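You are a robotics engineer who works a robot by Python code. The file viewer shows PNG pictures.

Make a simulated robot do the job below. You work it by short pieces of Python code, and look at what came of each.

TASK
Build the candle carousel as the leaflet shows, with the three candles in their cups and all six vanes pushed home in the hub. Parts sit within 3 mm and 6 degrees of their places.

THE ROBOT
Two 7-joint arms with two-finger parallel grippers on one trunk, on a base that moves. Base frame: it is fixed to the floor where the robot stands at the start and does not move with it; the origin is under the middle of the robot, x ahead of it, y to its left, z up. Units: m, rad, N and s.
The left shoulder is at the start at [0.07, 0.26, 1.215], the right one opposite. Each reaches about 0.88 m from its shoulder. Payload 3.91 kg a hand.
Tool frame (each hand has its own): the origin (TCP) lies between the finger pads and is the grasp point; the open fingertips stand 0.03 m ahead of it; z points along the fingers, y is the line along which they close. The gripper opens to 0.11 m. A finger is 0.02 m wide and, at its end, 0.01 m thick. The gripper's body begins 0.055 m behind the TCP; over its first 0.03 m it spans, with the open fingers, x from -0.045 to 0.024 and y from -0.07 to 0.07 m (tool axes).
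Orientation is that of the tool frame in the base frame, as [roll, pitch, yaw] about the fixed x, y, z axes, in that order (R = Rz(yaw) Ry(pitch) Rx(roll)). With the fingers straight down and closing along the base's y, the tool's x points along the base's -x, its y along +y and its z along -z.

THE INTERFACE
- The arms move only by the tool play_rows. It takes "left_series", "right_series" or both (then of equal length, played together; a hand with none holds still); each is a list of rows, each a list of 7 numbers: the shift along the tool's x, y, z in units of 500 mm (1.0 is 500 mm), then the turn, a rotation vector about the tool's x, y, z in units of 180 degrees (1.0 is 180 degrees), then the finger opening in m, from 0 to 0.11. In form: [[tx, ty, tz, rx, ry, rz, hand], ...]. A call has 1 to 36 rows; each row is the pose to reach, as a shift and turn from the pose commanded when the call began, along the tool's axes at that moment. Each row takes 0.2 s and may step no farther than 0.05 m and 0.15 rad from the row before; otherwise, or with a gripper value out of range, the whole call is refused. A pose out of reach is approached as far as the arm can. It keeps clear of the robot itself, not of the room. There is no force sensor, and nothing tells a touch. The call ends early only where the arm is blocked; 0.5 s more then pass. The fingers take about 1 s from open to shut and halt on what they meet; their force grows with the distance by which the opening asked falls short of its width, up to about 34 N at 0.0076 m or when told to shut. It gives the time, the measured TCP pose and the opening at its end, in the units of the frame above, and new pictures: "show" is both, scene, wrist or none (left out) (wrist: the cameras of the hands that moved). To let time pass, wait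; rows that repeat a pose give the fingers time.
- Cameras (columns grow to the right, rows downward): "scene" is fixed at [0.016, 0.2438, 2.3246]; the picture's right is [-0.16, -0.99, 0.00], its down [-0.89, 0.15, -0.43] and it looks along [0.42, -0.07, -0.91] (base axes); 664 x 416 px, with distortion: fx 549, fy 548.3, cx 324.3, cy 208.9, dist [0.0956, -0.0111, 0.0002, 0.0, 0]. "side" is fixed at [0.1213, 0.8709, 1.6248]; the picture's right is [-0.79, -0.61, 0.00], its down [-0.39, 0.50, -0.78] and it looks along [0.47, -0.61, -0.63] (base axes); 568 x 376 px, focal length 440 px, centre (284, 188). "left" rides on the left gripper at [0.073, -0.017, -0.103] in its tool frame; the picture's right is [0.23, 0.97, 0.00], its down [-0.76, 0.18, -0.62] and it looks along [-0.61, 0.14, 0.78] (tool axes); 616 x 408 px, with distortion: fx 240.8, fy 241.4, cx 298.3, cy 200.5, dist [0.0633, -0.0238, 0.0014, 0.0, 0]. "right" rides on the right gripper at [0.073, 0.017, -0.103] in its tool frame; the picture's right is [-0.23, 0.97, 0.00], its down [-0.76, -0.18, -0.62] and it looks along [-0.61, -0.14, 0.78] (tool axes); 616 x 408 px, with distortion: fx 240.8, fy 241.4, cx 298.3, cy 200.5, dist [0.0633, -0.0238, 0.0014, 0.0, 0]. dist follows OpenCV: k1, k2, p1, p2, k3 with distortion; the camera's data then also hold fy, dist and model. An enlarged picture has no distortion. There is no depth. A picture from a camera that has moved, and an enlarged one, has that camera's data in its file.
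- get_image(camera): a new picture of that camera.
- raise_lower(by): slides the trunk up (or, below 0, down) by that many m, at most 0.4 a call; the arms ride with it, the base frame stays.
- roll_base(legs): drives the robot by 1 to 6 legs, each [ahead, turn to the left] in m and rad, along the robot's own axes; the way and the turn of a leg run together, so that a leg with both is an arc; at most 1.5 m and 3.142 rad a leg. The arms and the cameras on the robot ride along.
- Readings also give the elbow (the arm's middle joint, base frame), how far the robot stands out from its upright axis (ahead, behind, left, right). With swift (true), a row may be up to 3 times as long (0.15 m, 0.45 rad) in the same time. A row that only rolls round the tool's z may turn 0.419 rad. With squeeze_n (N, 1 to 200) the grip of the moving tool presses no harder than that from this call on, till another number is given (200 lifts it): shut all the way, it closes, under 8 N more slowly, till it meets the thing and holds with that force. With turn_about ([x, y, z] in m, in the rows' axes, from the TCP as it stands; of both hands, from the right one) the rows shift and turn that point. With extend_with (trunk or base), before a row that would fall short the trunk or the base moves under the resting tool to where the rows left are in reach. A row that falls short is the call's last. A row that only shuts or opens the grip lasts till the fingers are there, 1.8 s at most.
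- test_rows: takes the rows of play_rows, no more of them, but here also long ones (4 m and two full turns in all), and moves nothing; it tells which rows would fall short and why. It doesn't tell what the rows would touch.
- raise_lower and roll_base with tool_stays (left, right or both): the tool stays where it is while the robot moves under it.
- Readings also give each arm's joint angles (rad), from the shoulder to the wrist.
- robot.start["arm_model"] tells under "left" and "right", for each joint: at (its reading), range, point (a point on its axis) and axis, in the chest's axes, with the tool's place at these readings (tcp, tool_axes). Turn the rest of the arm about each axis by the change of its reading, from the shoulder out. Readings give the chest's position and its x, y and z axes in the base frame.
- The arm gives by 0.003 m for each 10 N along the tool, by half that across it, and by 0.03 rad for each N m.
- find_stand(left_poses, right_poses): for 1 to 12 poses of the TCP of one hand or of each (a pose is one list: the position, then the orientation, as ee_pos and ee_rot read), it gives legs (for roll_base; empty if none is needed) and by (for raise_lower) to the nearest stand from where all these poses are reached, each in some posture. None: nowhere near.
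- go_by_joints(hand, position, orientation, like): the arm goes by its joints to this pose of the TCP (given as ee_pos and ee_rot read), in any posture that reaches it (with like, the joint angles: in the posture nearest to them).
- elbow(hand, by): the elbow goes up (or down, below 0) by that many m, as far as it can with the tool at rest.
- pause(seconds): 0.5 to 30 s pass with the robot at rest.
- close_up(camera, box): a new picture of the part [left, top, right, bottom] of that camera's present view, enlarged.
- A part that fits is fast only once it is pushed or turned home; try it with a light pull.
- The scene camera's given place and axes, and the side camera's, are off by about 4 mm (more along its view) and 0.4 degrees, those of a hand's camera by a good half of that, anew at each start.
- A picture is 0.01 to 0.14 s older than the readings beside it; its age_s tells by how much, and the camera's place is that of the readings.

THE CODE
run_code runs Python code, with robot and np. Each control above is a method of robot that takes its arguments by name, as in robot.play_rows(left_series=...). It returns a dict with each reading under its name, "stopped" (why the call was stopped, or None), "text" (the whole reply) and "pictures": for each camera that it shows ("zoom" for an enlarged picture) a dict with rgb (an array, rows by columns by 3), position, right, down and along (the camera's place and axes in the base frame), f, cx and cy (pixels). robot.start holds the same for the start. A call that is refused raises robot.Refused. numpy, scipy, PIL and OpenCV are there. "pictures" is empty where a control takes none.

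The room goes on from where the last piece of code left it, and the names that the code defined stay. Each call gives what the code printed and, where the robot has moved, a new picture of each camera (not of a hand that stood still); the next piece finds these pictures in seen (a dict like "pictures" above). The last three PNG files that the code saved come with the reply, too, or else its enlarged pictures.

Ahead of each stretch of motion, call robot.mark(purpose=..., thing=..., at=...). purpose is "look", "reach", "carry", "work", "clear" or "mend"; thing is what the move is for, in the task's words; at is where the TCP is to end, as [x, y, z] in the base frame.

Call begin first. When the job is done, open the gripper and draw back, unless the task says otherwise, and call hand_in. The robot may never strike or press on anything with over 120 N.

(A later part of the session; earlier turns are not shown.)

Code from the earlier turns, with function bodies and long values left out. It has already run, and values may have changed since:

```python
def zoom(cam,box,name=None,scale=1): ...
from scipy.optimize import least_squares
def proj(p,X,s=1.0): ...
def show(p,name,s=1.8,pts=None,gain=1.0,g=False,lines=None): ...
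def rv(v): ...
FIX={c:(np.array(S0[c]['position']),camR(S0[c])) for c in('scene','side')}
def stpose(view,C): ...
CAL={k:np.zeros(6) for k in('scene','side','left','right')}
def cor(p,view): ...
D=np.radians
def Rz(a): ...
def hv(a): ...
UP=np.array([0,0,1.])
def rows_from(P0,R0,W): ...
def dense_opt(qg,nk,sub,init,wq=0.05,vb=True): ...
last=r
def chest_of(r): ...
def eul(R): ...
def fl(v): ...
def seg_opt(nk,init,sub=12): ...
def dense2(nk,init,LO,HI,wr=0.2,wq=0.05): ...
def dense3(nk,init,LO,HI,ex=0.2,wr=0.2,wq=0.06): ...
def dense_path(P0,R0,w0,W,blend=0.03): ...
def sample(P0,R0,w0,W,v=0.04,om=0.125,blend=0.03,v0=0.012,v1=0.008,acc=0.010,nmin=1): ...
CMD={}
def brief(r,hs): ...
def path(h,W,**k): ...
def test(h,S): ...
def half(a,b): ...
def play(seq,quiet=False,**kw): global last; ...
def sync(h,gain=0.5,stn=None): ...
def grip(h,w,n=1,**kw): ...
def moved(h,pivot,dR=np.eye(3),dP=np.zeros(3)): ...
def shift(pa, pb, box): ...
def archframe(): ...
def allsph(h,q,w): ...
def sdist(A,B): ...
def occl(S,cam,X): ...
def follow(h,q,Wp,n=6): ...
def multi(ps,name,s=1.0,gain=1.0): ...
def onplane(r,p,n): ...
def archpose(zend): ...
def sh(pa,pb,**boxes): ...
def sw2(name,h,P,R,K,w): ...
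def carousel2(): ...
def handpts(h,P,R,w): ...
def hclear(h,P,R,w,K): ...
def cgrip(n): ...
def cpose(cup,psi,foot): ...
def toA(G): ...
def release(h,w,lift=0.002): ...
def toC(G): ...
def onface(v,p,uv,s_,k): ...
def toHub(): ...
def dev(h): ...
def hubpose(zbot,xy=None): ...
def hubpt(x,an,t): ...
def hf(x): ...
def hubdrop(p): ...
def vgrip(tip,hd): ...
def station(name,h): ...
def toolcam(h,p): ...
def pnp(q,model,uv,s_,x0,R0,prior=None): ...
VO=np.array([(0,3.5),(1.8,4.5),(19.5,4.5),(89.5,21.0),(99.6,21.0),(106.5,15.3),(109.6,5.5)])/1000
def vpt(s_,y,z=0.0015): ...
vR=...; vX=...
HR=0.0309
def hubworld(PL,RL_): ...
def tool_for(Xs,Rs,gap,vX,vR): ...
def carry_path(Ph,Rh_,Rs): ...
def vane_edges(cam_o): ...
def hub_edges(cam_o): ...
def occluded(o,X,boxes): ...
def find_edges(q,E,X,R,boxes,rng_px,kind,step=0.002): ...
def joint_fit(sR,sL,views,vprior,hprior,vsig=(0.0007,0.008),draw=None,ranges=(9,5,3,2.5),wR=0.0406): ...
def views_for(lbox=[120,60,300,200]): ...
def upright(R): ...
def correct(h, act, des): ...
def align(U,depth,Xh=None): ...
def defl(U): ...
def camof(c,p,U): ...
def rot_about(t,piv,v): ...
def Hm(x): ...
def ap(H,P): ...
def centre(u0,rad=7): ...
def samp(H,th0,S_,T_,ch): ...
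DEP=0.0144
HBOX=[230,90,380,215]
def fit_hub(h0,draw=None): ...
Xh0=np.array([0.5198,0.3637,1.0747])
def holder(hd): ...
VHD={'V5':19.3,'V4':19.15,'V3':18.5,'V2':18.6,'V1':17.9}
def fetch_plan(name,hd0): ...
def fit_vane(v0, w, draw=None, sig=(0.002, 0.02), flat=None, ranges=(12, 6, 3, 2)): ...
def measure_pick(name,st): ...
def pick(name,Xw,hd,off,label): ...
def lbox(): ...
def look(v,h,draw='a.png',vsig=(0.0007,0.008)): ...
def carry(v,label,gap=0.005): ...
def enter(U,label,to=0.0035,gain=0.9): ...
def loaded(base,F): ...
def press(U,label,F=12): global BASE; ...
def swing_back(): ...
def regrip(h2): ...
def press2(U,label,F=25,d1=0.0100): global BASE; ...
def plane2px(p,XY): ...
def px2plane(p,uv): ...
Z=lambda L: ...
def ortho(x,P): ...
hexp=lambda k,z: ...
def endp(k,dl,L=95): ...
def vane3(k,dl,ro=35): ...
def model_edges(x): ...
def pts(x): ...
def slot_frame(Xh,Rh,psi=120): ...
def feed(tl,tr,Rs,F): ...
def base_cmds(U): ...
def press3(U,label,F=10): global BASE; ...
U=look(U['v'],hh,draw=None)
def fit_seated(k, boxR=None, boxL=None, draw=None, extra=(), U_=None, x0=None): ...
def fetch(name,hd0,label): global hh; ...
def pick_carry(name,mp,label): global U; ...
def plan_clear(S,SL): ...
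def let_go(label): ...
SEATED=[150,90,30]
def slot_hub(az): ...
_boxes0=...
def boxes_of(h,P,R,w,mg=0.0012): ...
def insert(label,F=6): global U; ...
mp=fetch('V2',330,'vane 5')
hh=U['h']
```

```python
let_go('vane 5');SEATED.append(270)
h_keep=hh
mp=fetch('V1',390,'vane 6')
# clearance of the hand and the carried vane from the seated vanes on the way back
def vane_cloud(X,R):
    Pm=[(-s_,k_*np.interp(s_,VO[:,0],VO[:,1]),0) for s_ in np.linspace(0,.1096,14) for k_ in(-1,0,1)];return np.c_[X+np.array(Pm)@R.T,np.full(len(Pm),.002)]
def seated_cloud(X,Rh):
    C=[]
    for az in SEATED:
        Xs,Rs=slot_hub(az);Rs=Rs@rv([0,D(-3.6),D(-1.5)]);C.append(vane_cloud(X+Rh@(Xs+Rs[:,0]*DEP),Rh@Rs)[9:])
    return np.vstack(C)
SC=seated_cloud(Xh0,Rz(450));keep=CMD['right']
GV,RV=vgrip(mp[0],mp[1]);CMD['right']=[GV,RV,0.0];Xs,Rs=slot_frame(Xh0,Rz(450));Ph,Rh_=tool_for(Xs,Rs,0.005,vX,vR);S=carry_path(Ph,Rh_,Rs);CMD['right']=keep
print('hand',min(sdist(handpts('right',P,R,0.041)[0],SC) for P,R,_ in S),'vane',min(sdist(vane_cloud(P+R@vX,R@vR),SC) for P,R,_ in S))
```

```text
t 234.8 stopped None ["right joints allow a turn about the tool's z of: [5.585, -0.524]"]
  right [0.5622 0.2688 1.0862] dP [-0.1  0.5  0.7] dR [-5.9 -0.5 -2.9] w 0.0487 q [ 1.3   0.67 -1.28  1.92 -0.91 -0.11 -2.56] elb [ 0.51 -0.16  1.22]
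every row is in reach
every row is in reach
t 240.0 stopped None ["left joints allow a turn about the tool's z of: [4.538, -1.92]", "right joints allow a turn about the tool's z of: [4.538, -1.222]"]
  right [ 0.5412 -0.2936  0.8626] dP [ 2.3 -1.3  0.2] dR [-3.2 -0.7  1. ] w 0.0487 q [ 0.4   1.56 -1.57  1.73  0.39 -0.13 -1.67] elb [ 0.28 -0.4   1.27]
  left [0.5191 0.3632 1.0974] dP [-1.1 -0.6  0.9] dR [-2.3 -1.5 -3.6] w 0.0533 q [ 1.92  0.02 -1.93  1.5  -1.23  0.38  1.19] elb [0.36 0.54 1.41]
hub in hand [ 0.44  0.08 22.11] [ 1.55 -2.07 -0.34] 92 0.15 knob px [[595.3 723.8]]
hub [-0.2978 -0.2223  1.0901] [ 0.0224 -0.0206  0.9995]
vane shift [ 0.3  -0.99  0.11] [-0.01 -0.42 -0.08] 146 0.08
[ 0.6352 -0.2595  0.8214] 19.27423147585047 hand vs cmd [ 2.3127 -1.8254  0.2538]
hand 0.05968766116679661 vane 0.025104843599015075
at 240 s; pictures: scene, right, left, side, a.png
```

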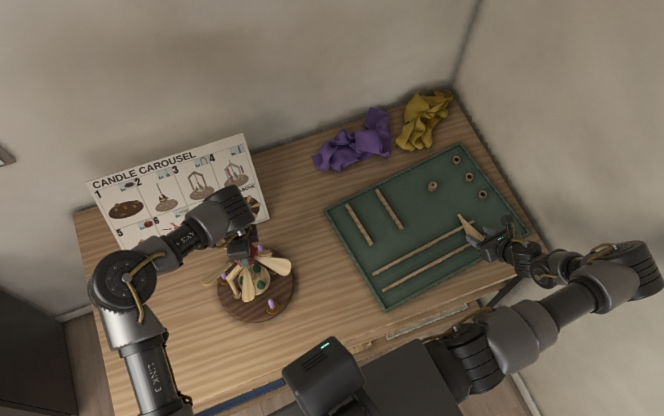

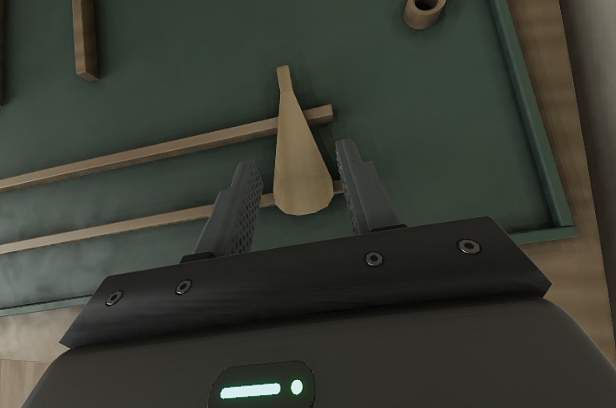

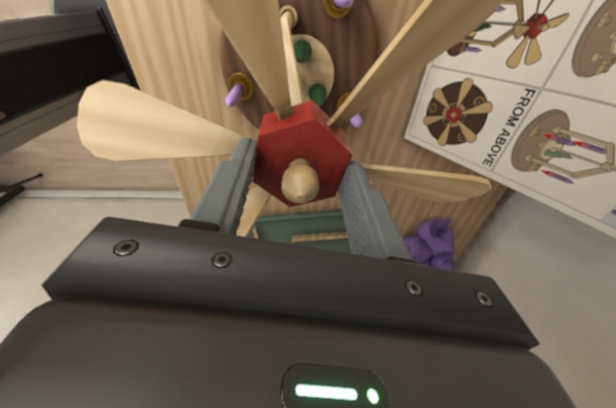

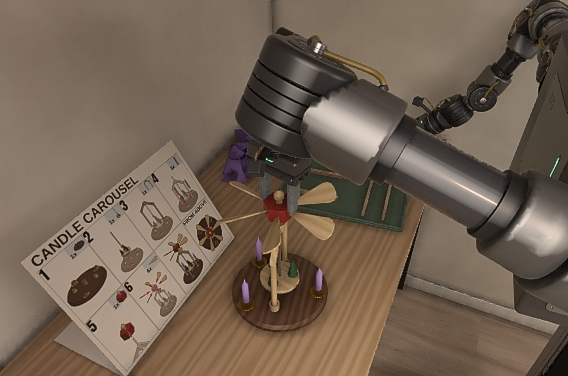

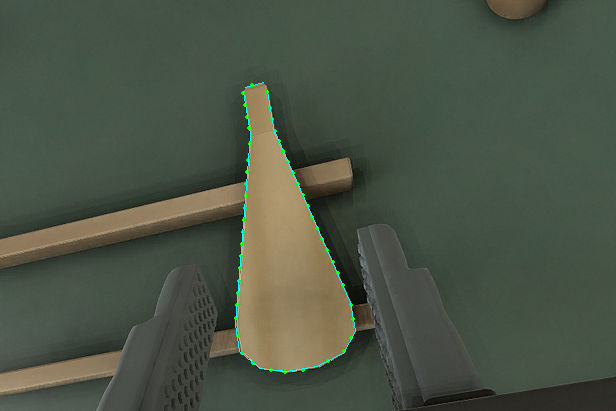

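```python
b=zoom('left',HBOX);t=toolcam('left',b);L=[]
for X,R in(h_keep,):
    for z in(0,-0.030): L.append(proj(t,X+np.array([hv(60*k)*HR+UP*z for k in range(7)])@R.T)*2)
    L.append(proj(t,X+np.array([(0,0,0),(0,0,.0285)])@R.T)*2);print(L[-1])
show(b,'a.png',2,lines=L,gain=1.2)
```

```text
[[583.0424 514.5767]
 [585.2    713.2503]]
at 240 s; pictures: a.png
```

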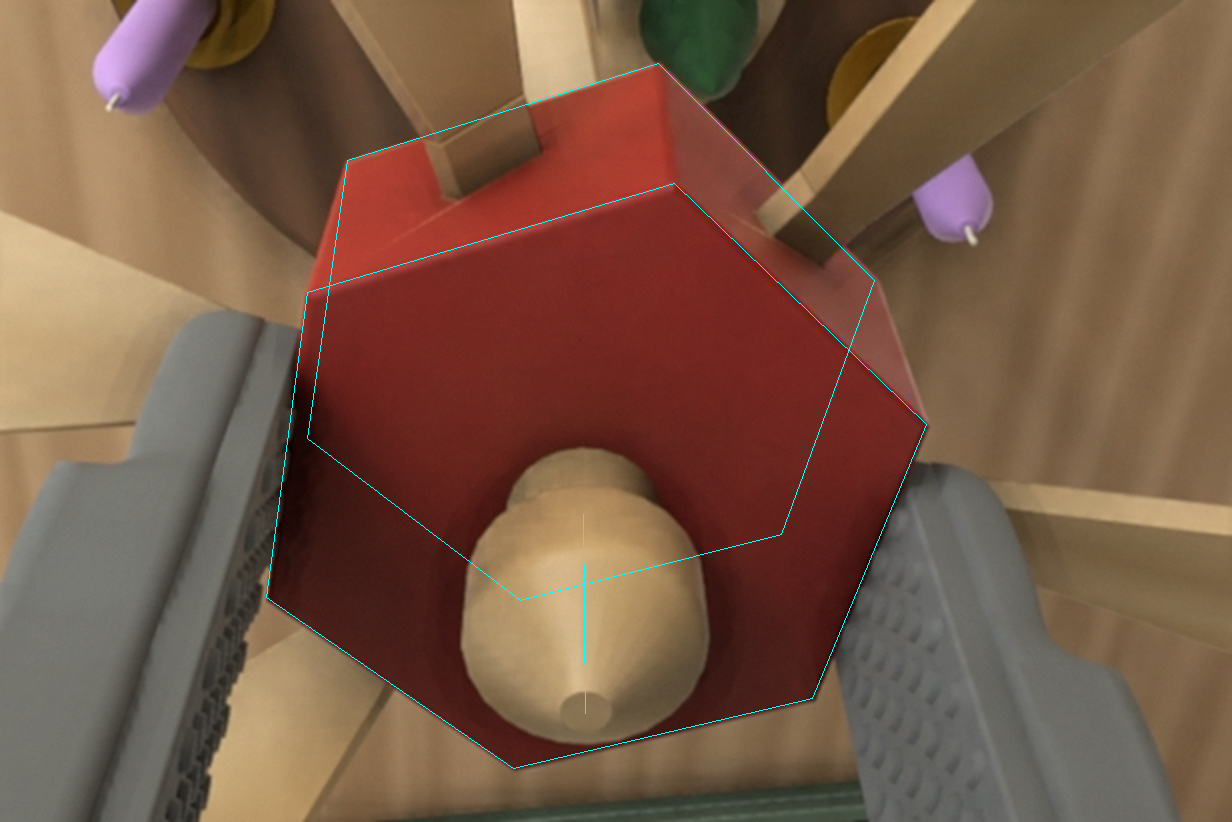

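```python
hh=h_keep
pick_carry('V1',mp,'vane 6')
```

```text
t 241.0 stopped None ["right joints allow a turn about the tool's z of: [4.538, -1.222]"]
  right [ 0.5457 -0.2908  0.8404] dP [ 1.7 -0.7  0. ] dR [-1.9 -0.2  3.8] w 0.0487 q [ 0.39  1.5  -1.57  1.66  0.4  -0.12 -1.67] elb [ 0.29 -0.39  1.25]
t 242.2 stopped None ["right joints allow a turn about the tool's z of: [4.538, -1.222]"]
  right [ 0.5458 -0.2904  0.8403] dP [ 1.8 -0.3 -0.1] dR [-1.9 -0.2  3.8] w 0.0407 q [ 0.39  1.5  -1.57  1.66  0.4  -0.12 -1.67] elb [ 0.29 -0.39  1.25]
vane shift [-0.68  0.32  0.79] [ 0.09 -0.07  0.23] 127 0.11
every row is in reach
t 247.0 stopped None ["right joints allow a turn about the tool's z of: [5.585, -0.524]"]
  right [0.5716 0.2504 1.0884] dP [ 0.3  0.7 -0.4] dR [-1.3 -2.2 -2.3] w 0.0407 q [ 1.32  0.72 -1.29  1.92 -0.91 -0.08 -2.56] elb [ 0.51 -0.18  1.23]
vane shift [ 0.08 -0.08 -0.26] [ 0.14  0.35 -0.  ] 116 0.1
['right/vane n31 med0.14', 'right/hub n26 med0.29', 'left/vane n19 med0.18', 'left/hub n29 med0.14', 'right/vane n94 med0.15', 'right/hub n23 med0.46', 'scene/vane n73 med0.18', 'scene/hub n30 med0.12', 'left/vane n1 med0.63', 'left/hub n39 med0.11']
tip from slot mouth (along, wide, thin) mm [-5.47  0.47 -0.37] turn (roll,pitch,yaw) deg [ 0.07  0.78 -0.11] | vane in hand [-0.1  0.1  0. ] [-0.   0.1 -0.1] hub in hand [ 0.3 -0.  -0.2] [-0.   0.   0.1]
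  left give [ 0.  -0.3  1.4] rot [ 1.   5.2 -1.6]
  right give [ 0.5 -0.3 -0.1] rot [-1.4  4.5  1. ]
  hub [-0.3  0.1  0.6] tilt [-1.7  3.4]
at 247 s; pictures: scene, right, side, a.png, a2.png
```

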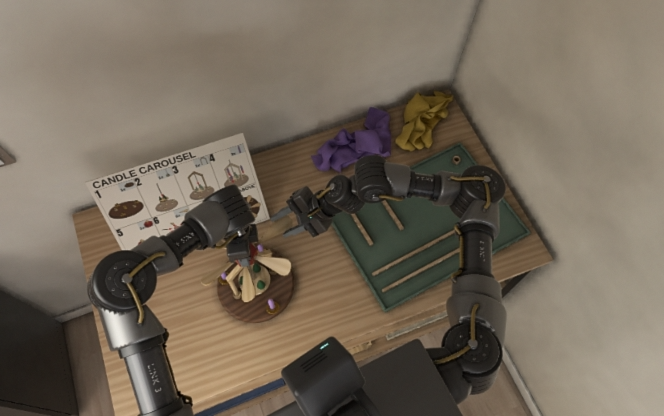

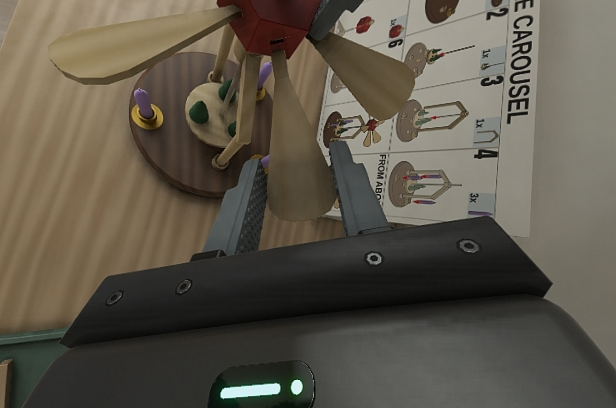

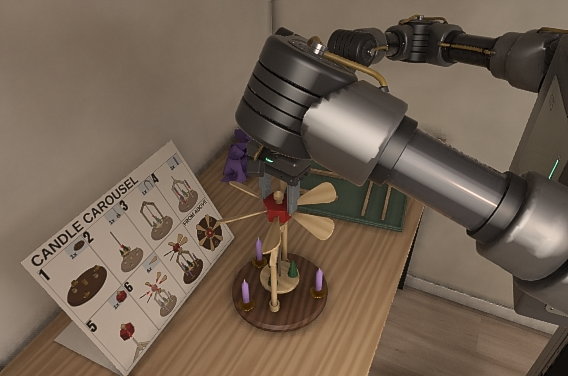

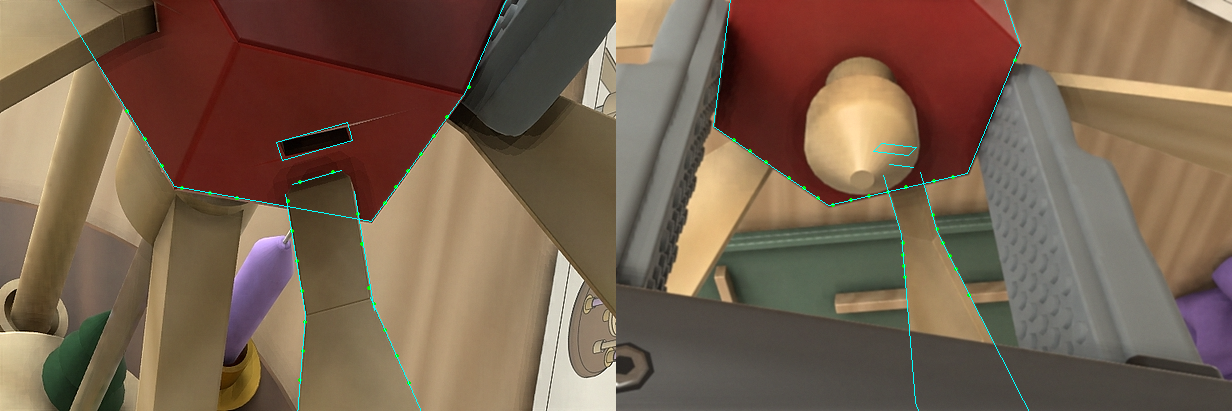

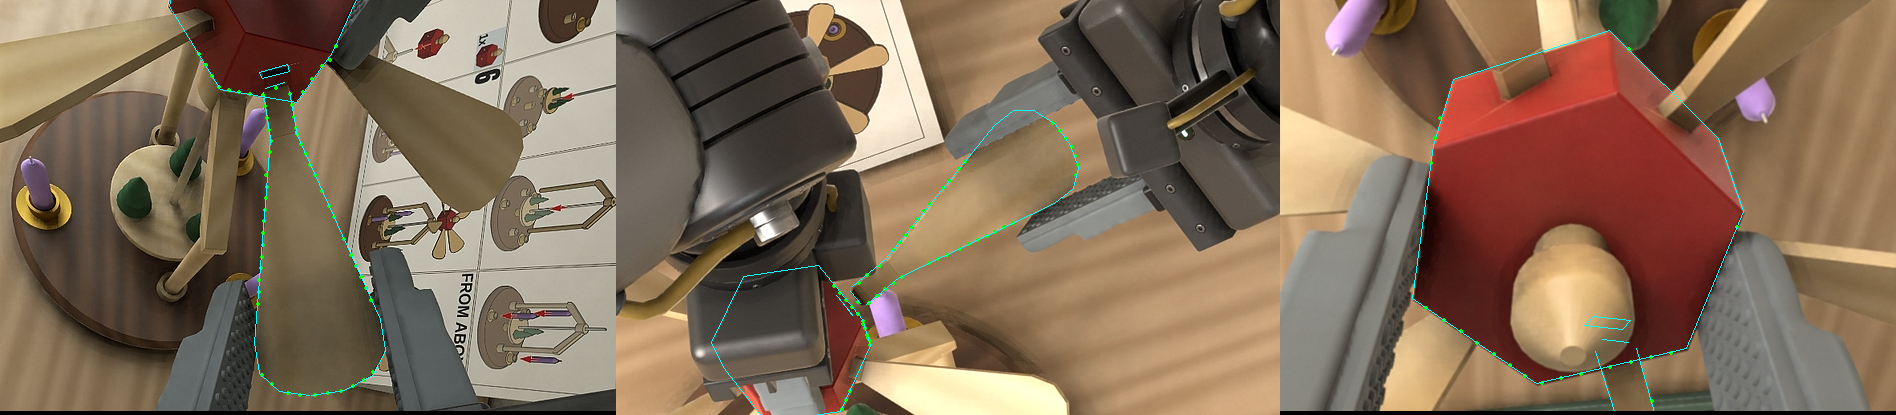

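```python
insert('vane 6')
```

```text
t 248.1 stopped None ["right joints allow a turn about the tool's z of: [5.585, -0.524]"]
  right [0.568  0.2568 1.0879] dP [ 0.  -0.9  0.7] dR [0.9 0.  2.4] w 0.0407 q [ 1.32  0.7  -1.29  1.92 -0.9  -0.07 -2.56] elb [ 0.51 -0.17  1.23]
['right/vane n26 med0.17', 'right/hub n26 med0.39', 'left/vane n20 med0.08', 'left/hub n27 med0.17', 'right/vane n89 med0.13', 'right/hub n33 med0.42', 'scene/vane n70 med0.20', 'scene/hub n27 med0.27', 'left/vane n1 med0.27', 'left/hub n35 med0.13']
tip from slot mouth (along, wide, thin) mm [2.53 0.33 0.44] turn (roll,pitch,yaw) deg [-0.1  -0.11  0.12] | vane in hand [-0.1  0.   0.1] [-0.1  0.1 -0. ] hub in hand [ 0.1 -0.   0. ] [-0.  -0.   0.1]
  left give [-0.2 -0.2  1.5] rot [ 2.   4.4 -1.9]
  right give [-0.9  0.1  0. ] rot [-1.1 -0.1  2.3]
  hub [-0.3 -0.3  0.4] tilt [-0.5  2.9]
t 249.3 stopped None ["left joints allow a turn about the tool's z of: [4.538, -1.92]", "right joints allow a turn about the tool's z of: [5.585, -0.524]"]
  right [0.5627 0.2679 1.0855] dP [ 1.2 -1.  -0.1] dR [-2.  -1.5 -4.5] w 0.0407 q [ 1.32  0.68 -1.31  1.93 -0.88 -0.11 -2.54] elb [ 0.51 -0.16  1.23]
  left [0.5191 0.3637 1.0983] dP [-1.7  0.9  1.6] dR [ 1.3  3.7 -2.6] w 0.0533 q [ 1.92  0.02 -1.93  1.51 -1.23  0.38  1.18] elb [0.36 0.54 1.42]
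['right/vane n15 med0.16', 'right/hub n37 med0.74', 'left/vane n22 med0.10', 'left/hub n27 med0.13', 'right/vane n77 med0.11', 'right/hub n42 med0.38', 'scene/vane n59 med0.14', 'scene/hub n24 med0.40', 'left/vane n2 med0.10', 'left/hub n37 med0.26']
tip from slot mouth (along, wide, thin) mm [14.51 -0.18  0.35] turn (roll,pitch,yaw) deg [-0.44  0.07 -0.23] | vane in hand [ 0.1  0.  -0.1] [-0.1  0.1  0. ] hub in hand [ 0.1 -0.   0. ] [0.1 0.1 0. ]
  left give [ 1.6 -0.5  1.2] rot [ 3.3  0.2 -3.8]
  right give [-1.4 -0.1 -0.1] rot [-1.6  4.9 -2.4]
  hub [-0.3  0.3  0.3] tilt [2.1 6.4]
at 249 s; pictures: scene, right, side, a.png, a2.png
```

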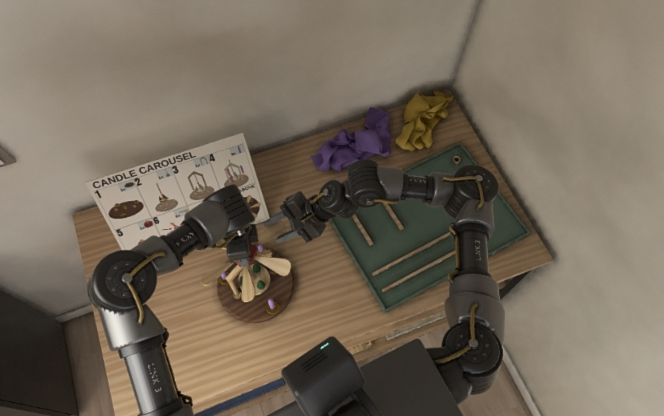

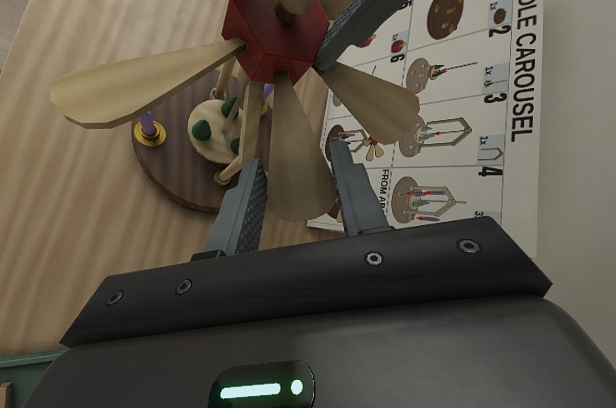

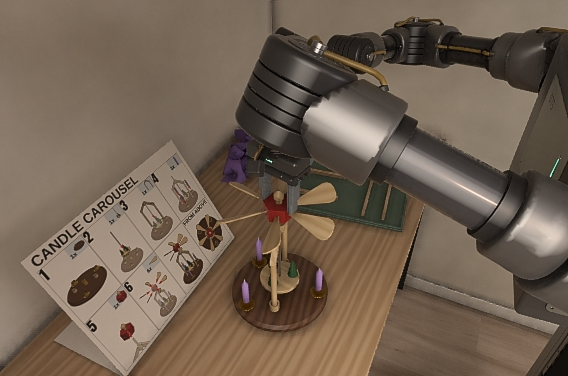

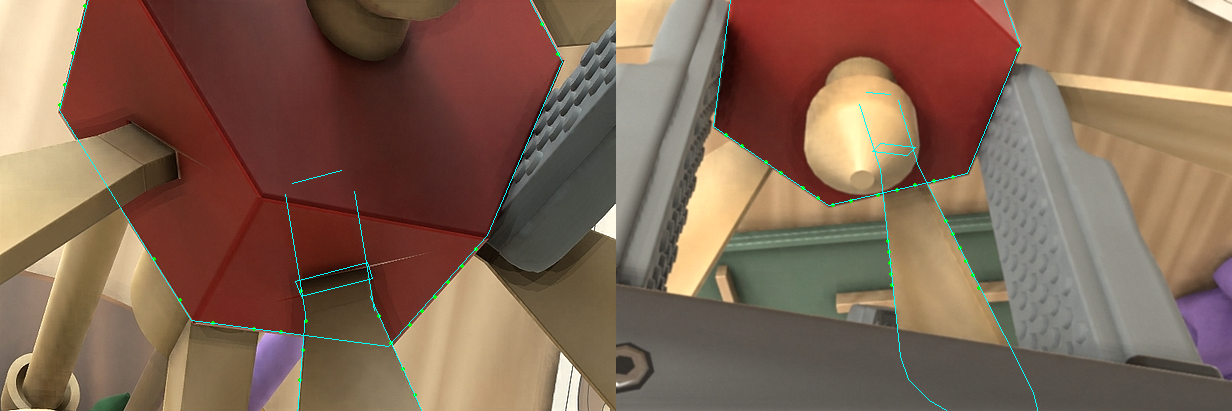

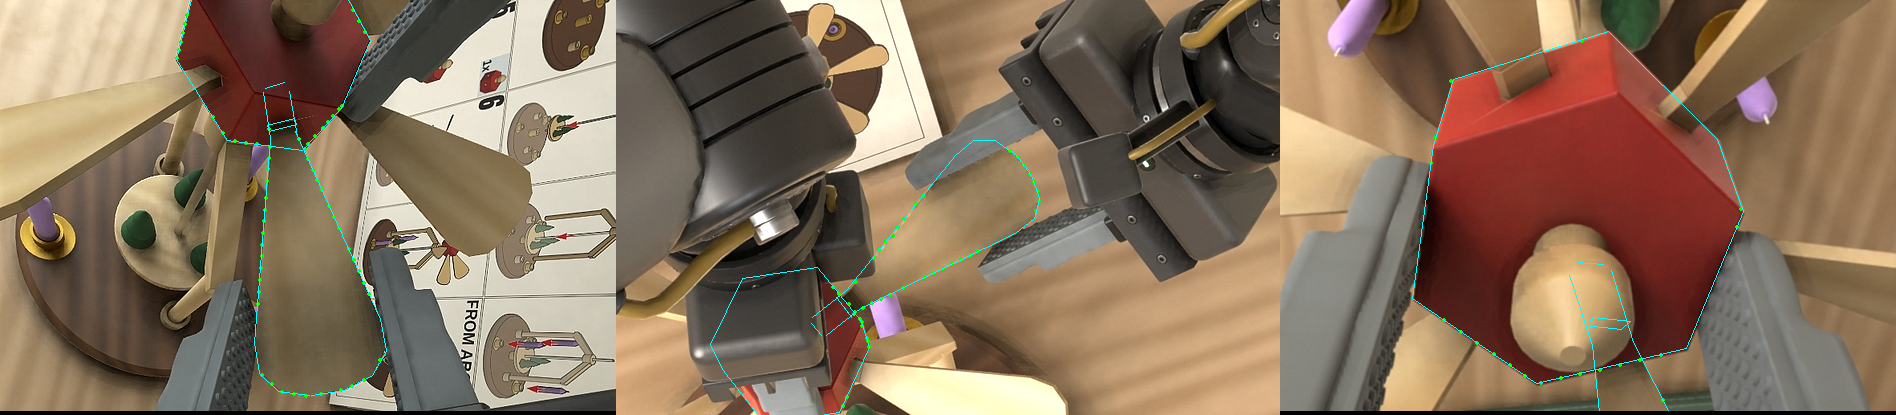

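```python
def fit_all(hub0,views,azs,hands,draw=None,ranges=(10,6,3,2),hs=(.001,.01),x0=None,extra_boxes=()):
    cams=sorted({c for c,_ in views});nv=len(azs);o=6+6*nv
    sig=np.r_[[hs[0]]*3,[hs[1]]*3,np.tile([.003,.0004,.0003,.05,.05,.05],nv),np.concatenate([[.0015]*3+[1e-4]*3 if c in FIX else [.0005]*3+[.001]*3 for c in cams])]
    x=np.zeros(len(sig))
    for i in range(nv): x[6+6*i+3:6+6*i+6]=[0,D(-3.5),D(-1.2)]
    xp=x.copy()
    if x0 is not None: x=x0.copy()
    def un(x):
        X,R=hub0[0]+x[:3],rv(x[3:6])@hub0[1];out={'hub':(X,R)}
        for i,az in enumerate(azs):
            y=x[6+6*i:12+6*i];Xs,Rs=slot_hub(az);Rv_=Rs@rv(y[3:]);out[az]=(X+R@(Xs+Rs@(np.array([.007,0,0])+y[:3])+Rv_[:,0]*(DEP-.007)),R@Rv_)
        return out
    base=[cor(p,c) if c in FIX else camof(c,p,hands) for c,p in views]
    def cam(j,x):
        y=x[o+6*cams.index(views[j][0]):][:6];q=dict(base[j]);dR=rv(y[3:]);q.update(position=q['position']+y[:3],right=dR@q['right'],down=dR@q['down'],along=dR@q['along']);return q
    bx0=list(extra_boxes)
    for h in('left','right'): bx0+=_boxes0(h,*hands[h],last[h+'_width'])
    for rg in ranges:
        O=un(x);M=[]
        vb={az:[(*O[az],np.array([x0_,-hw,-.002]),np.array([x1_,hw,.002])) for x0_,x1_,hw in((-.032,-.014,.008),(-.06,-.032,.015),(-.11,-.06,.022))] for az in azs}
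        hb=[(*O['hub'],np.array([-.011,-.011,0]),np.array([.011,.011,.029]))];hb2=[(O['hub'][0],O['hub'][1]@Rz(60*k),np.array([-.0156,-.0272,-.0305]),np.array([.0156,.0272,.0005])) for k in range(3)]
        for j in range(len(views)):
            q=cam(j,x)
            for key in['hub']+list(azs):
                X,R=O[key];co=R.T@(q['position']-X);bx=bx0+hb+sum([vb[a_] for a_ in azs if a_!=key],[])+([] if key=='hub' else hb2)
                E=hub_edges(co) if key=='hub' else [e for e in vane_edges(co) if max(e[0][0],e[1][0])<-.019]
                m_=find_edges(q,E,X,R,bx,rg,'hub' if key=='hub' else 'vane')
                if len(m_): M.append((j,key,*[np.array(z) for z in zip(*m_)]))
        def f(x):
            O=un(x);Q=[cam(j,x) for j in range(len(views))]
            return np.concatenate([(x-xp)/sig]+[((proj(Q[j],O[key][0]+Pm@O[key][1].T)-uv_)*nn).sum(1) for j,key,Pm,uv_,nn in M])
        n_=len(sig)
        def rho(z):
            r=np.stack([z,np.ones_like(z),0*z]);c=0.4;t=1+z[n_:]/c;r[0,n_:]=c*np.log(t);r[1,n_:]=1/t;r[2,n_:]=-1/(c*t*t);return r
        s=least_squares(f,x,x_scale=sig,loss=rho,max_nfev=12);x=s.x
    O=un(x);i=n_;st={}
    for j,key,Pm,uv_,nn in M:
        r=s.fun[i:i+len(Pm)];i+=len(Pm);st.setdefault(key,[]).append('%s:%d/%.2f'%(views[j][0],len(Pm),np.median(np.abs(r))))
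    print('hub',O['hub'][0],'tilt deg',np.degrees(O['hub'][1][:2,2]).round(2),st.get('hub'))
    for i,az in enumerate(azs):
        y=x[6+6*i:12+6*i];print(az,'depth,wide,thin',(y[:3]*1000+[DEP*1000,0,0]).round(2),'turn',np.degrees(y[3:]).round(2),'tot',np.degrees(np.linalg.norm(y[3:])).round(2),st.get(az))
    if draw:
        ims=[]
        for j in range(len(views)):
            q=cam(j,x);L=[]
            for key in O:
                X,R=O[key];co=R.T@(q['position']-X)
                L+=[proj(q,X+np.array(e)@R.T) for e in(hub_edges(co) if key=='hub' else vane_edges(co)) if ((X+np.array(e)@R.T-q['position'])@q['along']>.02).all()]
            ims.append(show(q,None,1.0,lines=L,gain=1.3))
        for k in range(0,min(len(ims),9),3): multi(ims[k:k+3],draw.replace('.png','%d.png'%k))
    return O,x
vw=[('right',zoom('right',[40,0,290,150])),('right',zoom('right',[220,0,430,160])),('side',zoom('side',[215,170,345,260])),('left',zoom('left',[70,0,310,200])),('left',zoom('left',[260,0,500,210])),('scene',zoom('scene',[195,215,320,310]))]
O,xa=fit_all(U['hub'],vw,SEATED,U,'a.png')
```

```text
hub [0.5195 0.3638 1.0747] tilt deg [-0.09  0.28] ['right:30/0.12', 'right:47/0.26', 'side:35/0.12', 'left:16/0.24', 'left:26/0.55', 'scene:30/0.26']
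150 depth,wide,thin [14.33 -0.15  0.09] turn [-0.12 -3.55 -1.98] tot 4.07 ['right:92/0.17', 'right:19/0.07', 'side:82/0.16', 'left:4/0.50', 'left:6/0.46', 'scene:81/0.18']
90 depth,wide,thin [14.24 -0.25  0.01] turn [ 0.02 -3.18 -1.85] tot 3.68 ['side:94/0.04', 'left:61/0.44', 'left:3/0.16', 'scene:72/0.12']
30 depth,wide,thin [14.86 -0.05  0.07] turn [-0.36 -3.14 -1.92] tot 3.7 ['side:94/0.14', 'left:45/0.09', 'left:41/0.07', 'scene:69/0.13']
330 depth,wide,thin [14.23 -0.06  0.24] turn [-0.23 -3.23 -1.75] tot 3.68 ['side:91/0.08', 'left:2/0.09', 'left:53/0.11', 'scene:14/0.27']
270 depth,wide,thin [14.09 -0.23  0.18] turn [-0.37 -3.48 -2.04] tot 4.05 ['right:88/0.09', 'side:69/0.12', 'left:54/0.14']
at 249 s; pictures: a0.png, a3.png
```

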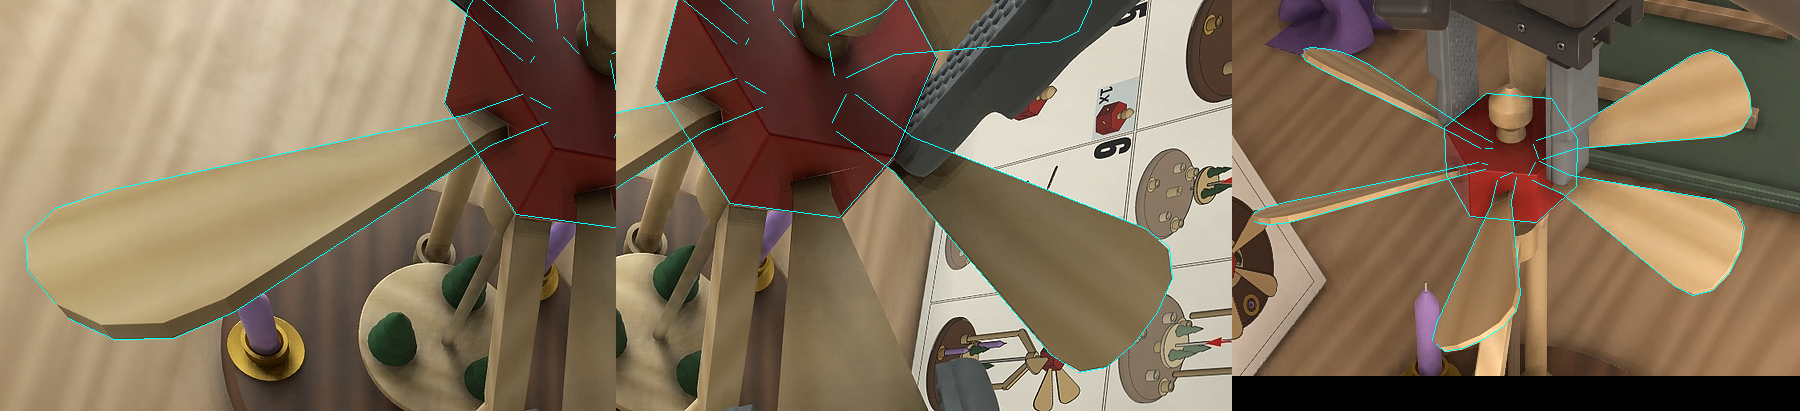

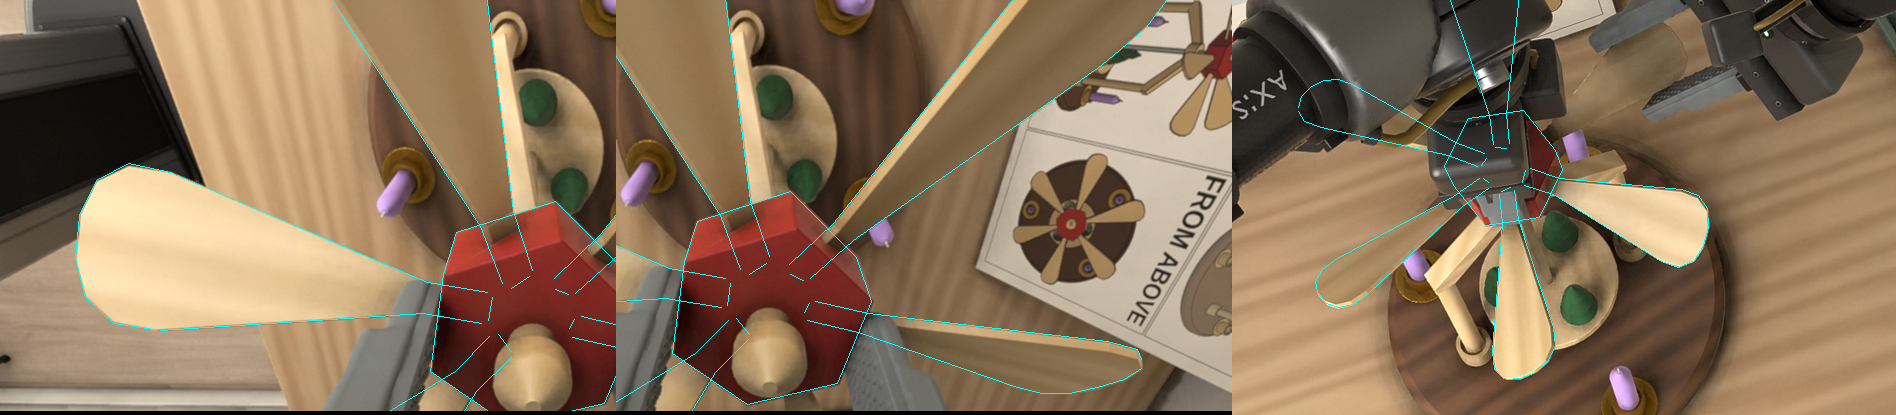

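```python
let_go('vane 6');SEATED.append(210)
P,R,w=CMD['right'];endR=np.array([0.53,0.07,1.16])
S=path('right',[(P-R[:,2]*0.06,R,w,0.02),(endR,R,w)],v0=0.008)
PL,RL_,_=CMD['left'];SL=[(PL,RL_,0.072)]*len(S)
print('right hand to vanes',min(sdist(handpts('right',a,b,0.049)[0],seated_cloud(Xh0,Rz(450))[:-33]) for a,b,_ in S))
if test('right',S):
    robot.mark(purpose='clear',thing='vane 6 and hub',at=endR.tolist());play({'right':S,'left':SL})
    if last['left_width']>0.068:
        endL=np.array([0.50,0.53,1.22]);SL=path('left',[(PL+UP*0.09,RL_,0.072,0.03),(endL,RL_,0.072)],v0=0.008)
        if test('left',SL):
            robot.mark(purpose='clear',thing='hub',at=endL.tolist());play({'left':SL})
```

```text
t 250.0 stopped None ["right joints allow a turn about the tool's z of: [5.585, -0.524]"]
  right [0.5618 0.2695 1.086 ] dP [0.3 0.6 0.4] dR [-4.6 -2.2  4.4] w 0.0488 q [ 1.32  0.68 -1.31  1.92 -0.88 -0.1  -2.54] elb [ 0.51 -0.16  1.23]
right hand to vanes 0.043088119213762974
every row is in reach
t 252.5 stopped None ["left joints allow a turn about the tool's z of: [4.538, -1.92]", "right joints allow a turn about the tool's z of: [5.411, -0.349]"]
  right [0.53   0.0685 1.1587] dP [ 0.  -1.5 -1.3] dR [-3.8 -2.7  4. ] w 0.0488 q [ 1.38  1.24 -1.16  2.21 -0.95  0.26 -2.56] elb [ 0.4  -0.33  1.28]
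  left [0.5203 0.3635 1.0974] dP [-0.5  0.7  0.7] dR [-3.7 -2.2 -3.5] w 0.0721 q [ 1.92  0.02 -1.93  1.51 -1.22  0.37  1.19] elb [0.36 0.54 1.42]
every row is in reach
t 255.2 stopped None ["left joints allow a turn about the tool's z of: [4.014, -2.094]"]
  left [0.4982 0.5304 1.2206] dP [-1.8  0.4  0.6] dR [-3.7 -2.2 -3.5] w 0.0721 q [ 2.24  0.31 -2.14  1.56 -1.22  0.64  0.88] elb [0.27 0.63 1.51]
at 255 s; pictures: scene, right, left, side
```

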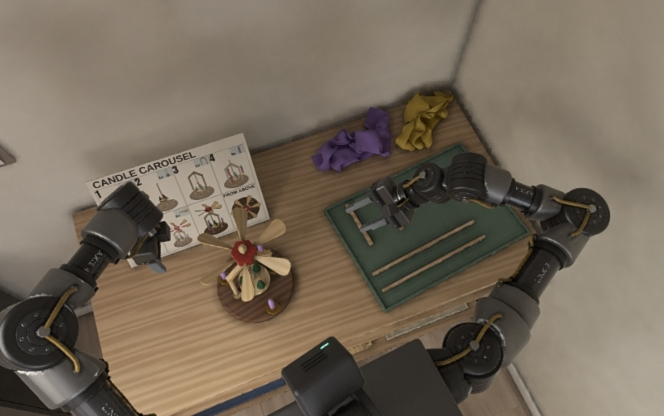

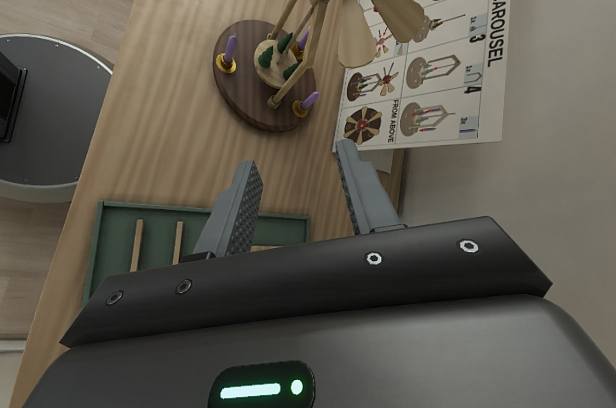

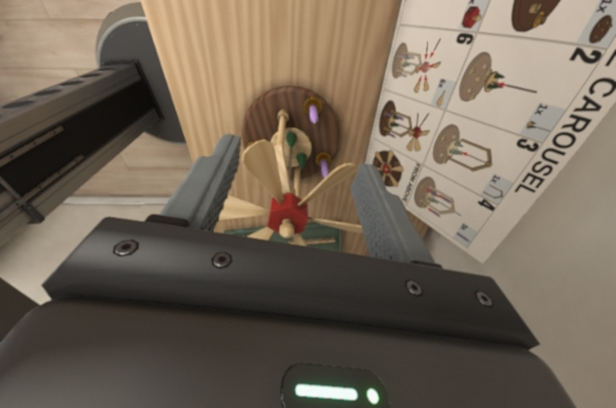

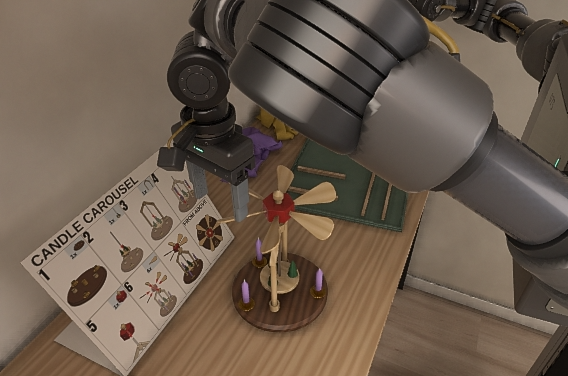

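```python
station('Le','left');station('Re','right');HN=dict(left=stpose('Le',CAL),right=stpose('Re',CAL))
vw=[('scene',zoom('scene',[190,200,300,305])),('side',zoom('side',[215,160,345,260])),('left',zoom('left',[215,135,375,245])),('right',zoom('right',[290,0,440,100]))]
hub0=(O['hub'][0].copy(),O['hub'][1].copy())
O2,xb=fit_all(hub0,vw,SEATED,HN,'a.png',ranges=(14,10,6,3,2),hs=(.002,.04))
multi([zoom('side',[225,215,335,340]),zoom('right',[200,0,335,140]),zoom('left',[235,80,350,190])],'b.png',1.1,1.3)
```

```text
hub [0.5202 0.3639 1.0748] tilt deg [0.42 0.05] ['scene:72/0.36', 'side:61/0.24', 'left:51/0.16']
150 depth,wide,thin [14.44 -0.08  0.1 ] turn [-3.94 -2.05 -2.2 ] tot 4.96 ['scene:91/0.13', 'side:94/0.15', 'left:3/0.37']
90 depth,wide,thin [13.41 -0.01  0.28] turn [-4.25 -2.18 -2.48] tot 5.38 ['scene:88/0.30', 'side:97/0.13', 'left:47/0.10']
30 depth,wide,thin [14.44 -0.04  0.07] turn [-0.   -3.13 -2.53] tot 4.02 ['scene:72/0.14', 'side:92/0.15', 'left:74/0.52']
330 depth,wide,thin [14.24  0.02  0.09] turn [ 0.29 -2.73 -2.22] tot 3.53 ['scene:90/0.09', 'side:66/0.07', 'left:68/0.15']
270 depth,wide,thin [14.21  0.06  0.15] turn [ 0.11 -2.45 -1.88] tot 3.09 ['scene:82/0.16', 'side:29/0.21', 'left:69/0.08', 'right:58/0.12']
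210 depth,wide,thin [14.24 -0.01 -0.15] turn [ 0.06 -2.39 -1.46] tot 2.8 ['scene:92/0.13', 'side:72/0.12', 'left:1/0.22', 'right:77/0.42']
at 255 s; pictures: a0.png, a3.png, b.png
```

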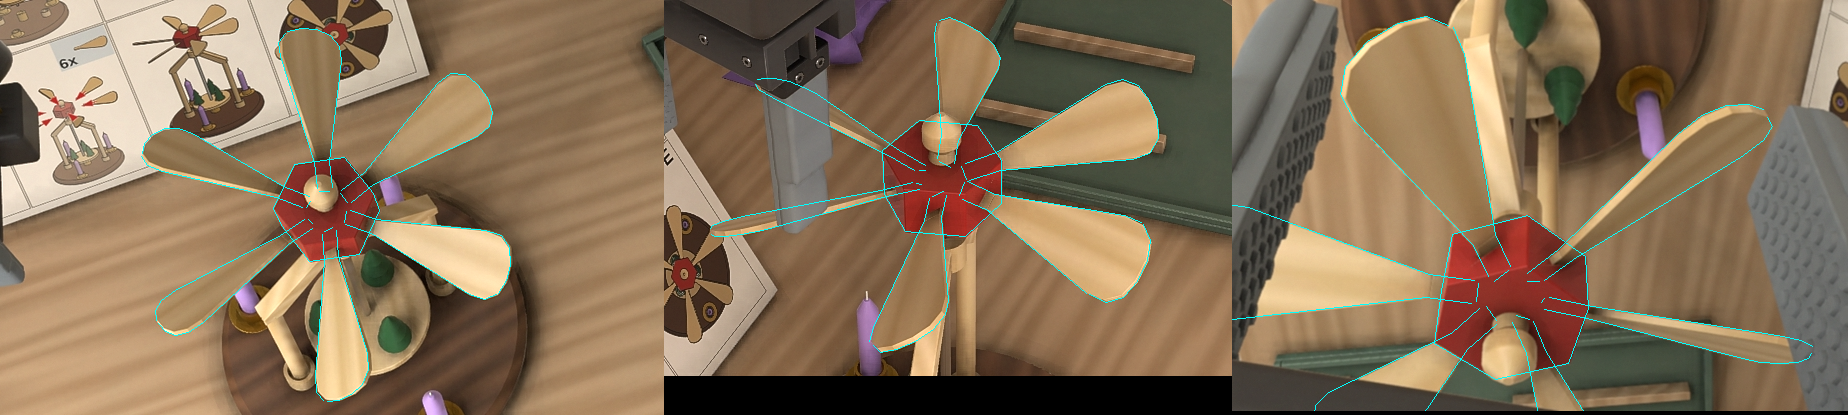

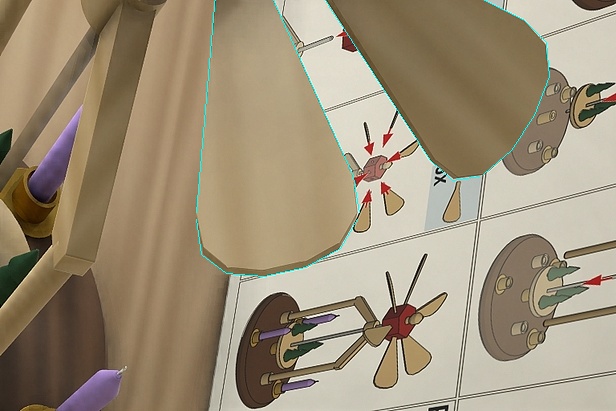

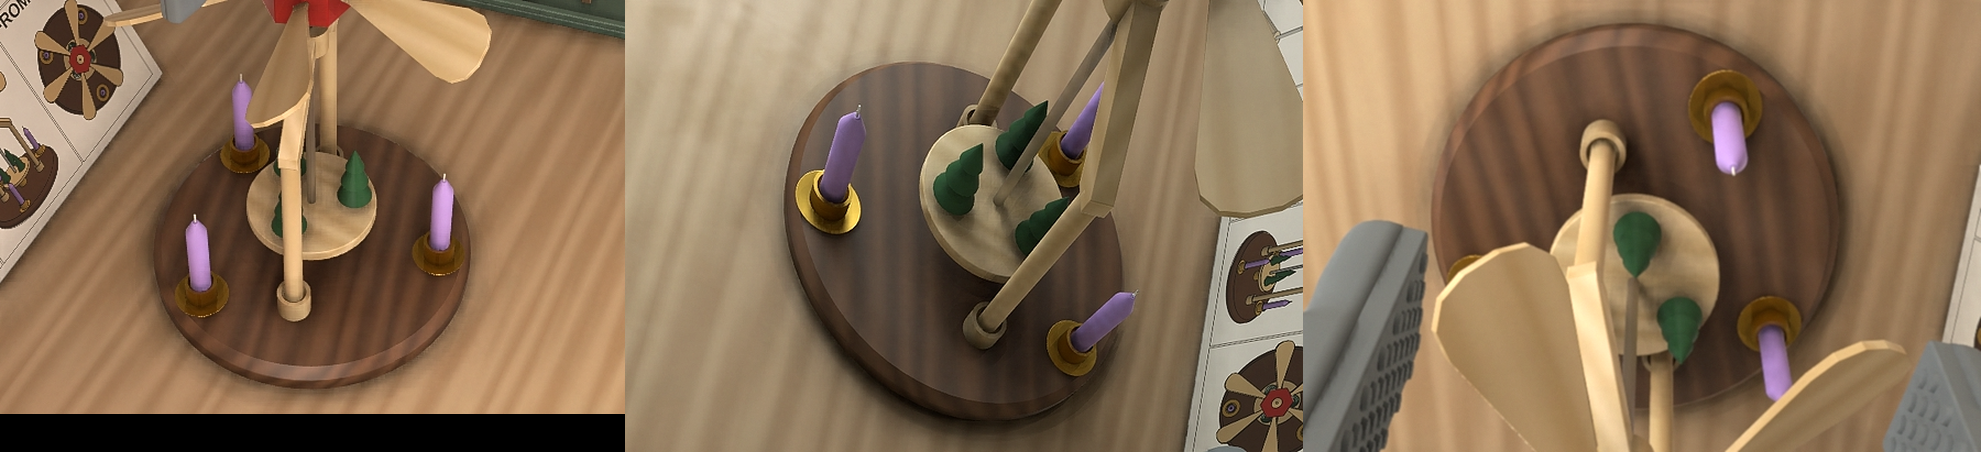

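```python
x0=xb.copy()
for i in range(6): x0[6+6*i:12+6*i]=[0,0,0,0,D(-3.1),D(-1.9)]
O3,xc=fit_all(hub0,vw,SEATED,HN,'a.png',ranges=(2.5,2,1.5),hs=(.002,.04),x0=x0)
ims=[]
for c,box in(('side',[285,175,340,245]),('scene',[236,245,296,305])):
    p=zoom(c,box);q=cor(p,c);j=sorted({c_ for c_,_ in vw}).index(c);q['position']=q['position']+xc[42+6*j:45+6*j];L=[]
    for key in(150,90):
        X,R=O3[key];L+=[proj(q,X+np.array(e)@R.T)*1.6+.3 for e in vane_edges(R.T@(q['position']-X))]
    ims.append(show(p,None,1.6,lines=L,gain=1.1))
multi(ims,'b.png')
```

```text
hub [0.5201 0.3638 1.075 ] tilt deg [0.31 0.  ] ['scene:61/0.26', 'side:57/0.15', 'left:45/0.11']
150 depth,wide,thin [14.49 -0.05  0.12] turn [-3.65 -1.89 -2.11] tot 4.62 ['scene:81/0.10', 'side:85/0.14', 'left:1/0.02']
90 depth,wide,thin [14.05 -0.07  0.04] turn [-0.2  -2.78 -2.23] tot 3.57 ['scene:68/0.14', 'side:97/0.08', 'left:43/0.48']
30 depth,wide,thin [14.48 -0.1   0.14] turn [-0.22 -3.14 -2.55] tot 4.05 ['scene:75/0.16', 'side:89/0.12', 'left:73/0.44']
330 depth,wide,thin [14.24 -0.02  0.08] turn [ 0.22 -2.79 -2.25] tot 3.59 ['scene:88/0.10', 'side:63/0.07', 'left:65/0.14']
270 depth,wide,thin [14.23 -0.01  0.15] turn [ 0.2  -2.58 -1.95] tot 3.23 ['scene:77/0.14', 'side:30/0.17', 'left:68/0.07', 'right:50/0.11']
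210 depth,wide,thin [14.32 -0.04 -0.08] turn [ 0.04 -2.41 -1.48] tot 2.82 ['scene:83/0.11', 'side:70/0.10', 'right:72/0.38']
at 255 s; pictures: a0.png, a3.png, b.png
```

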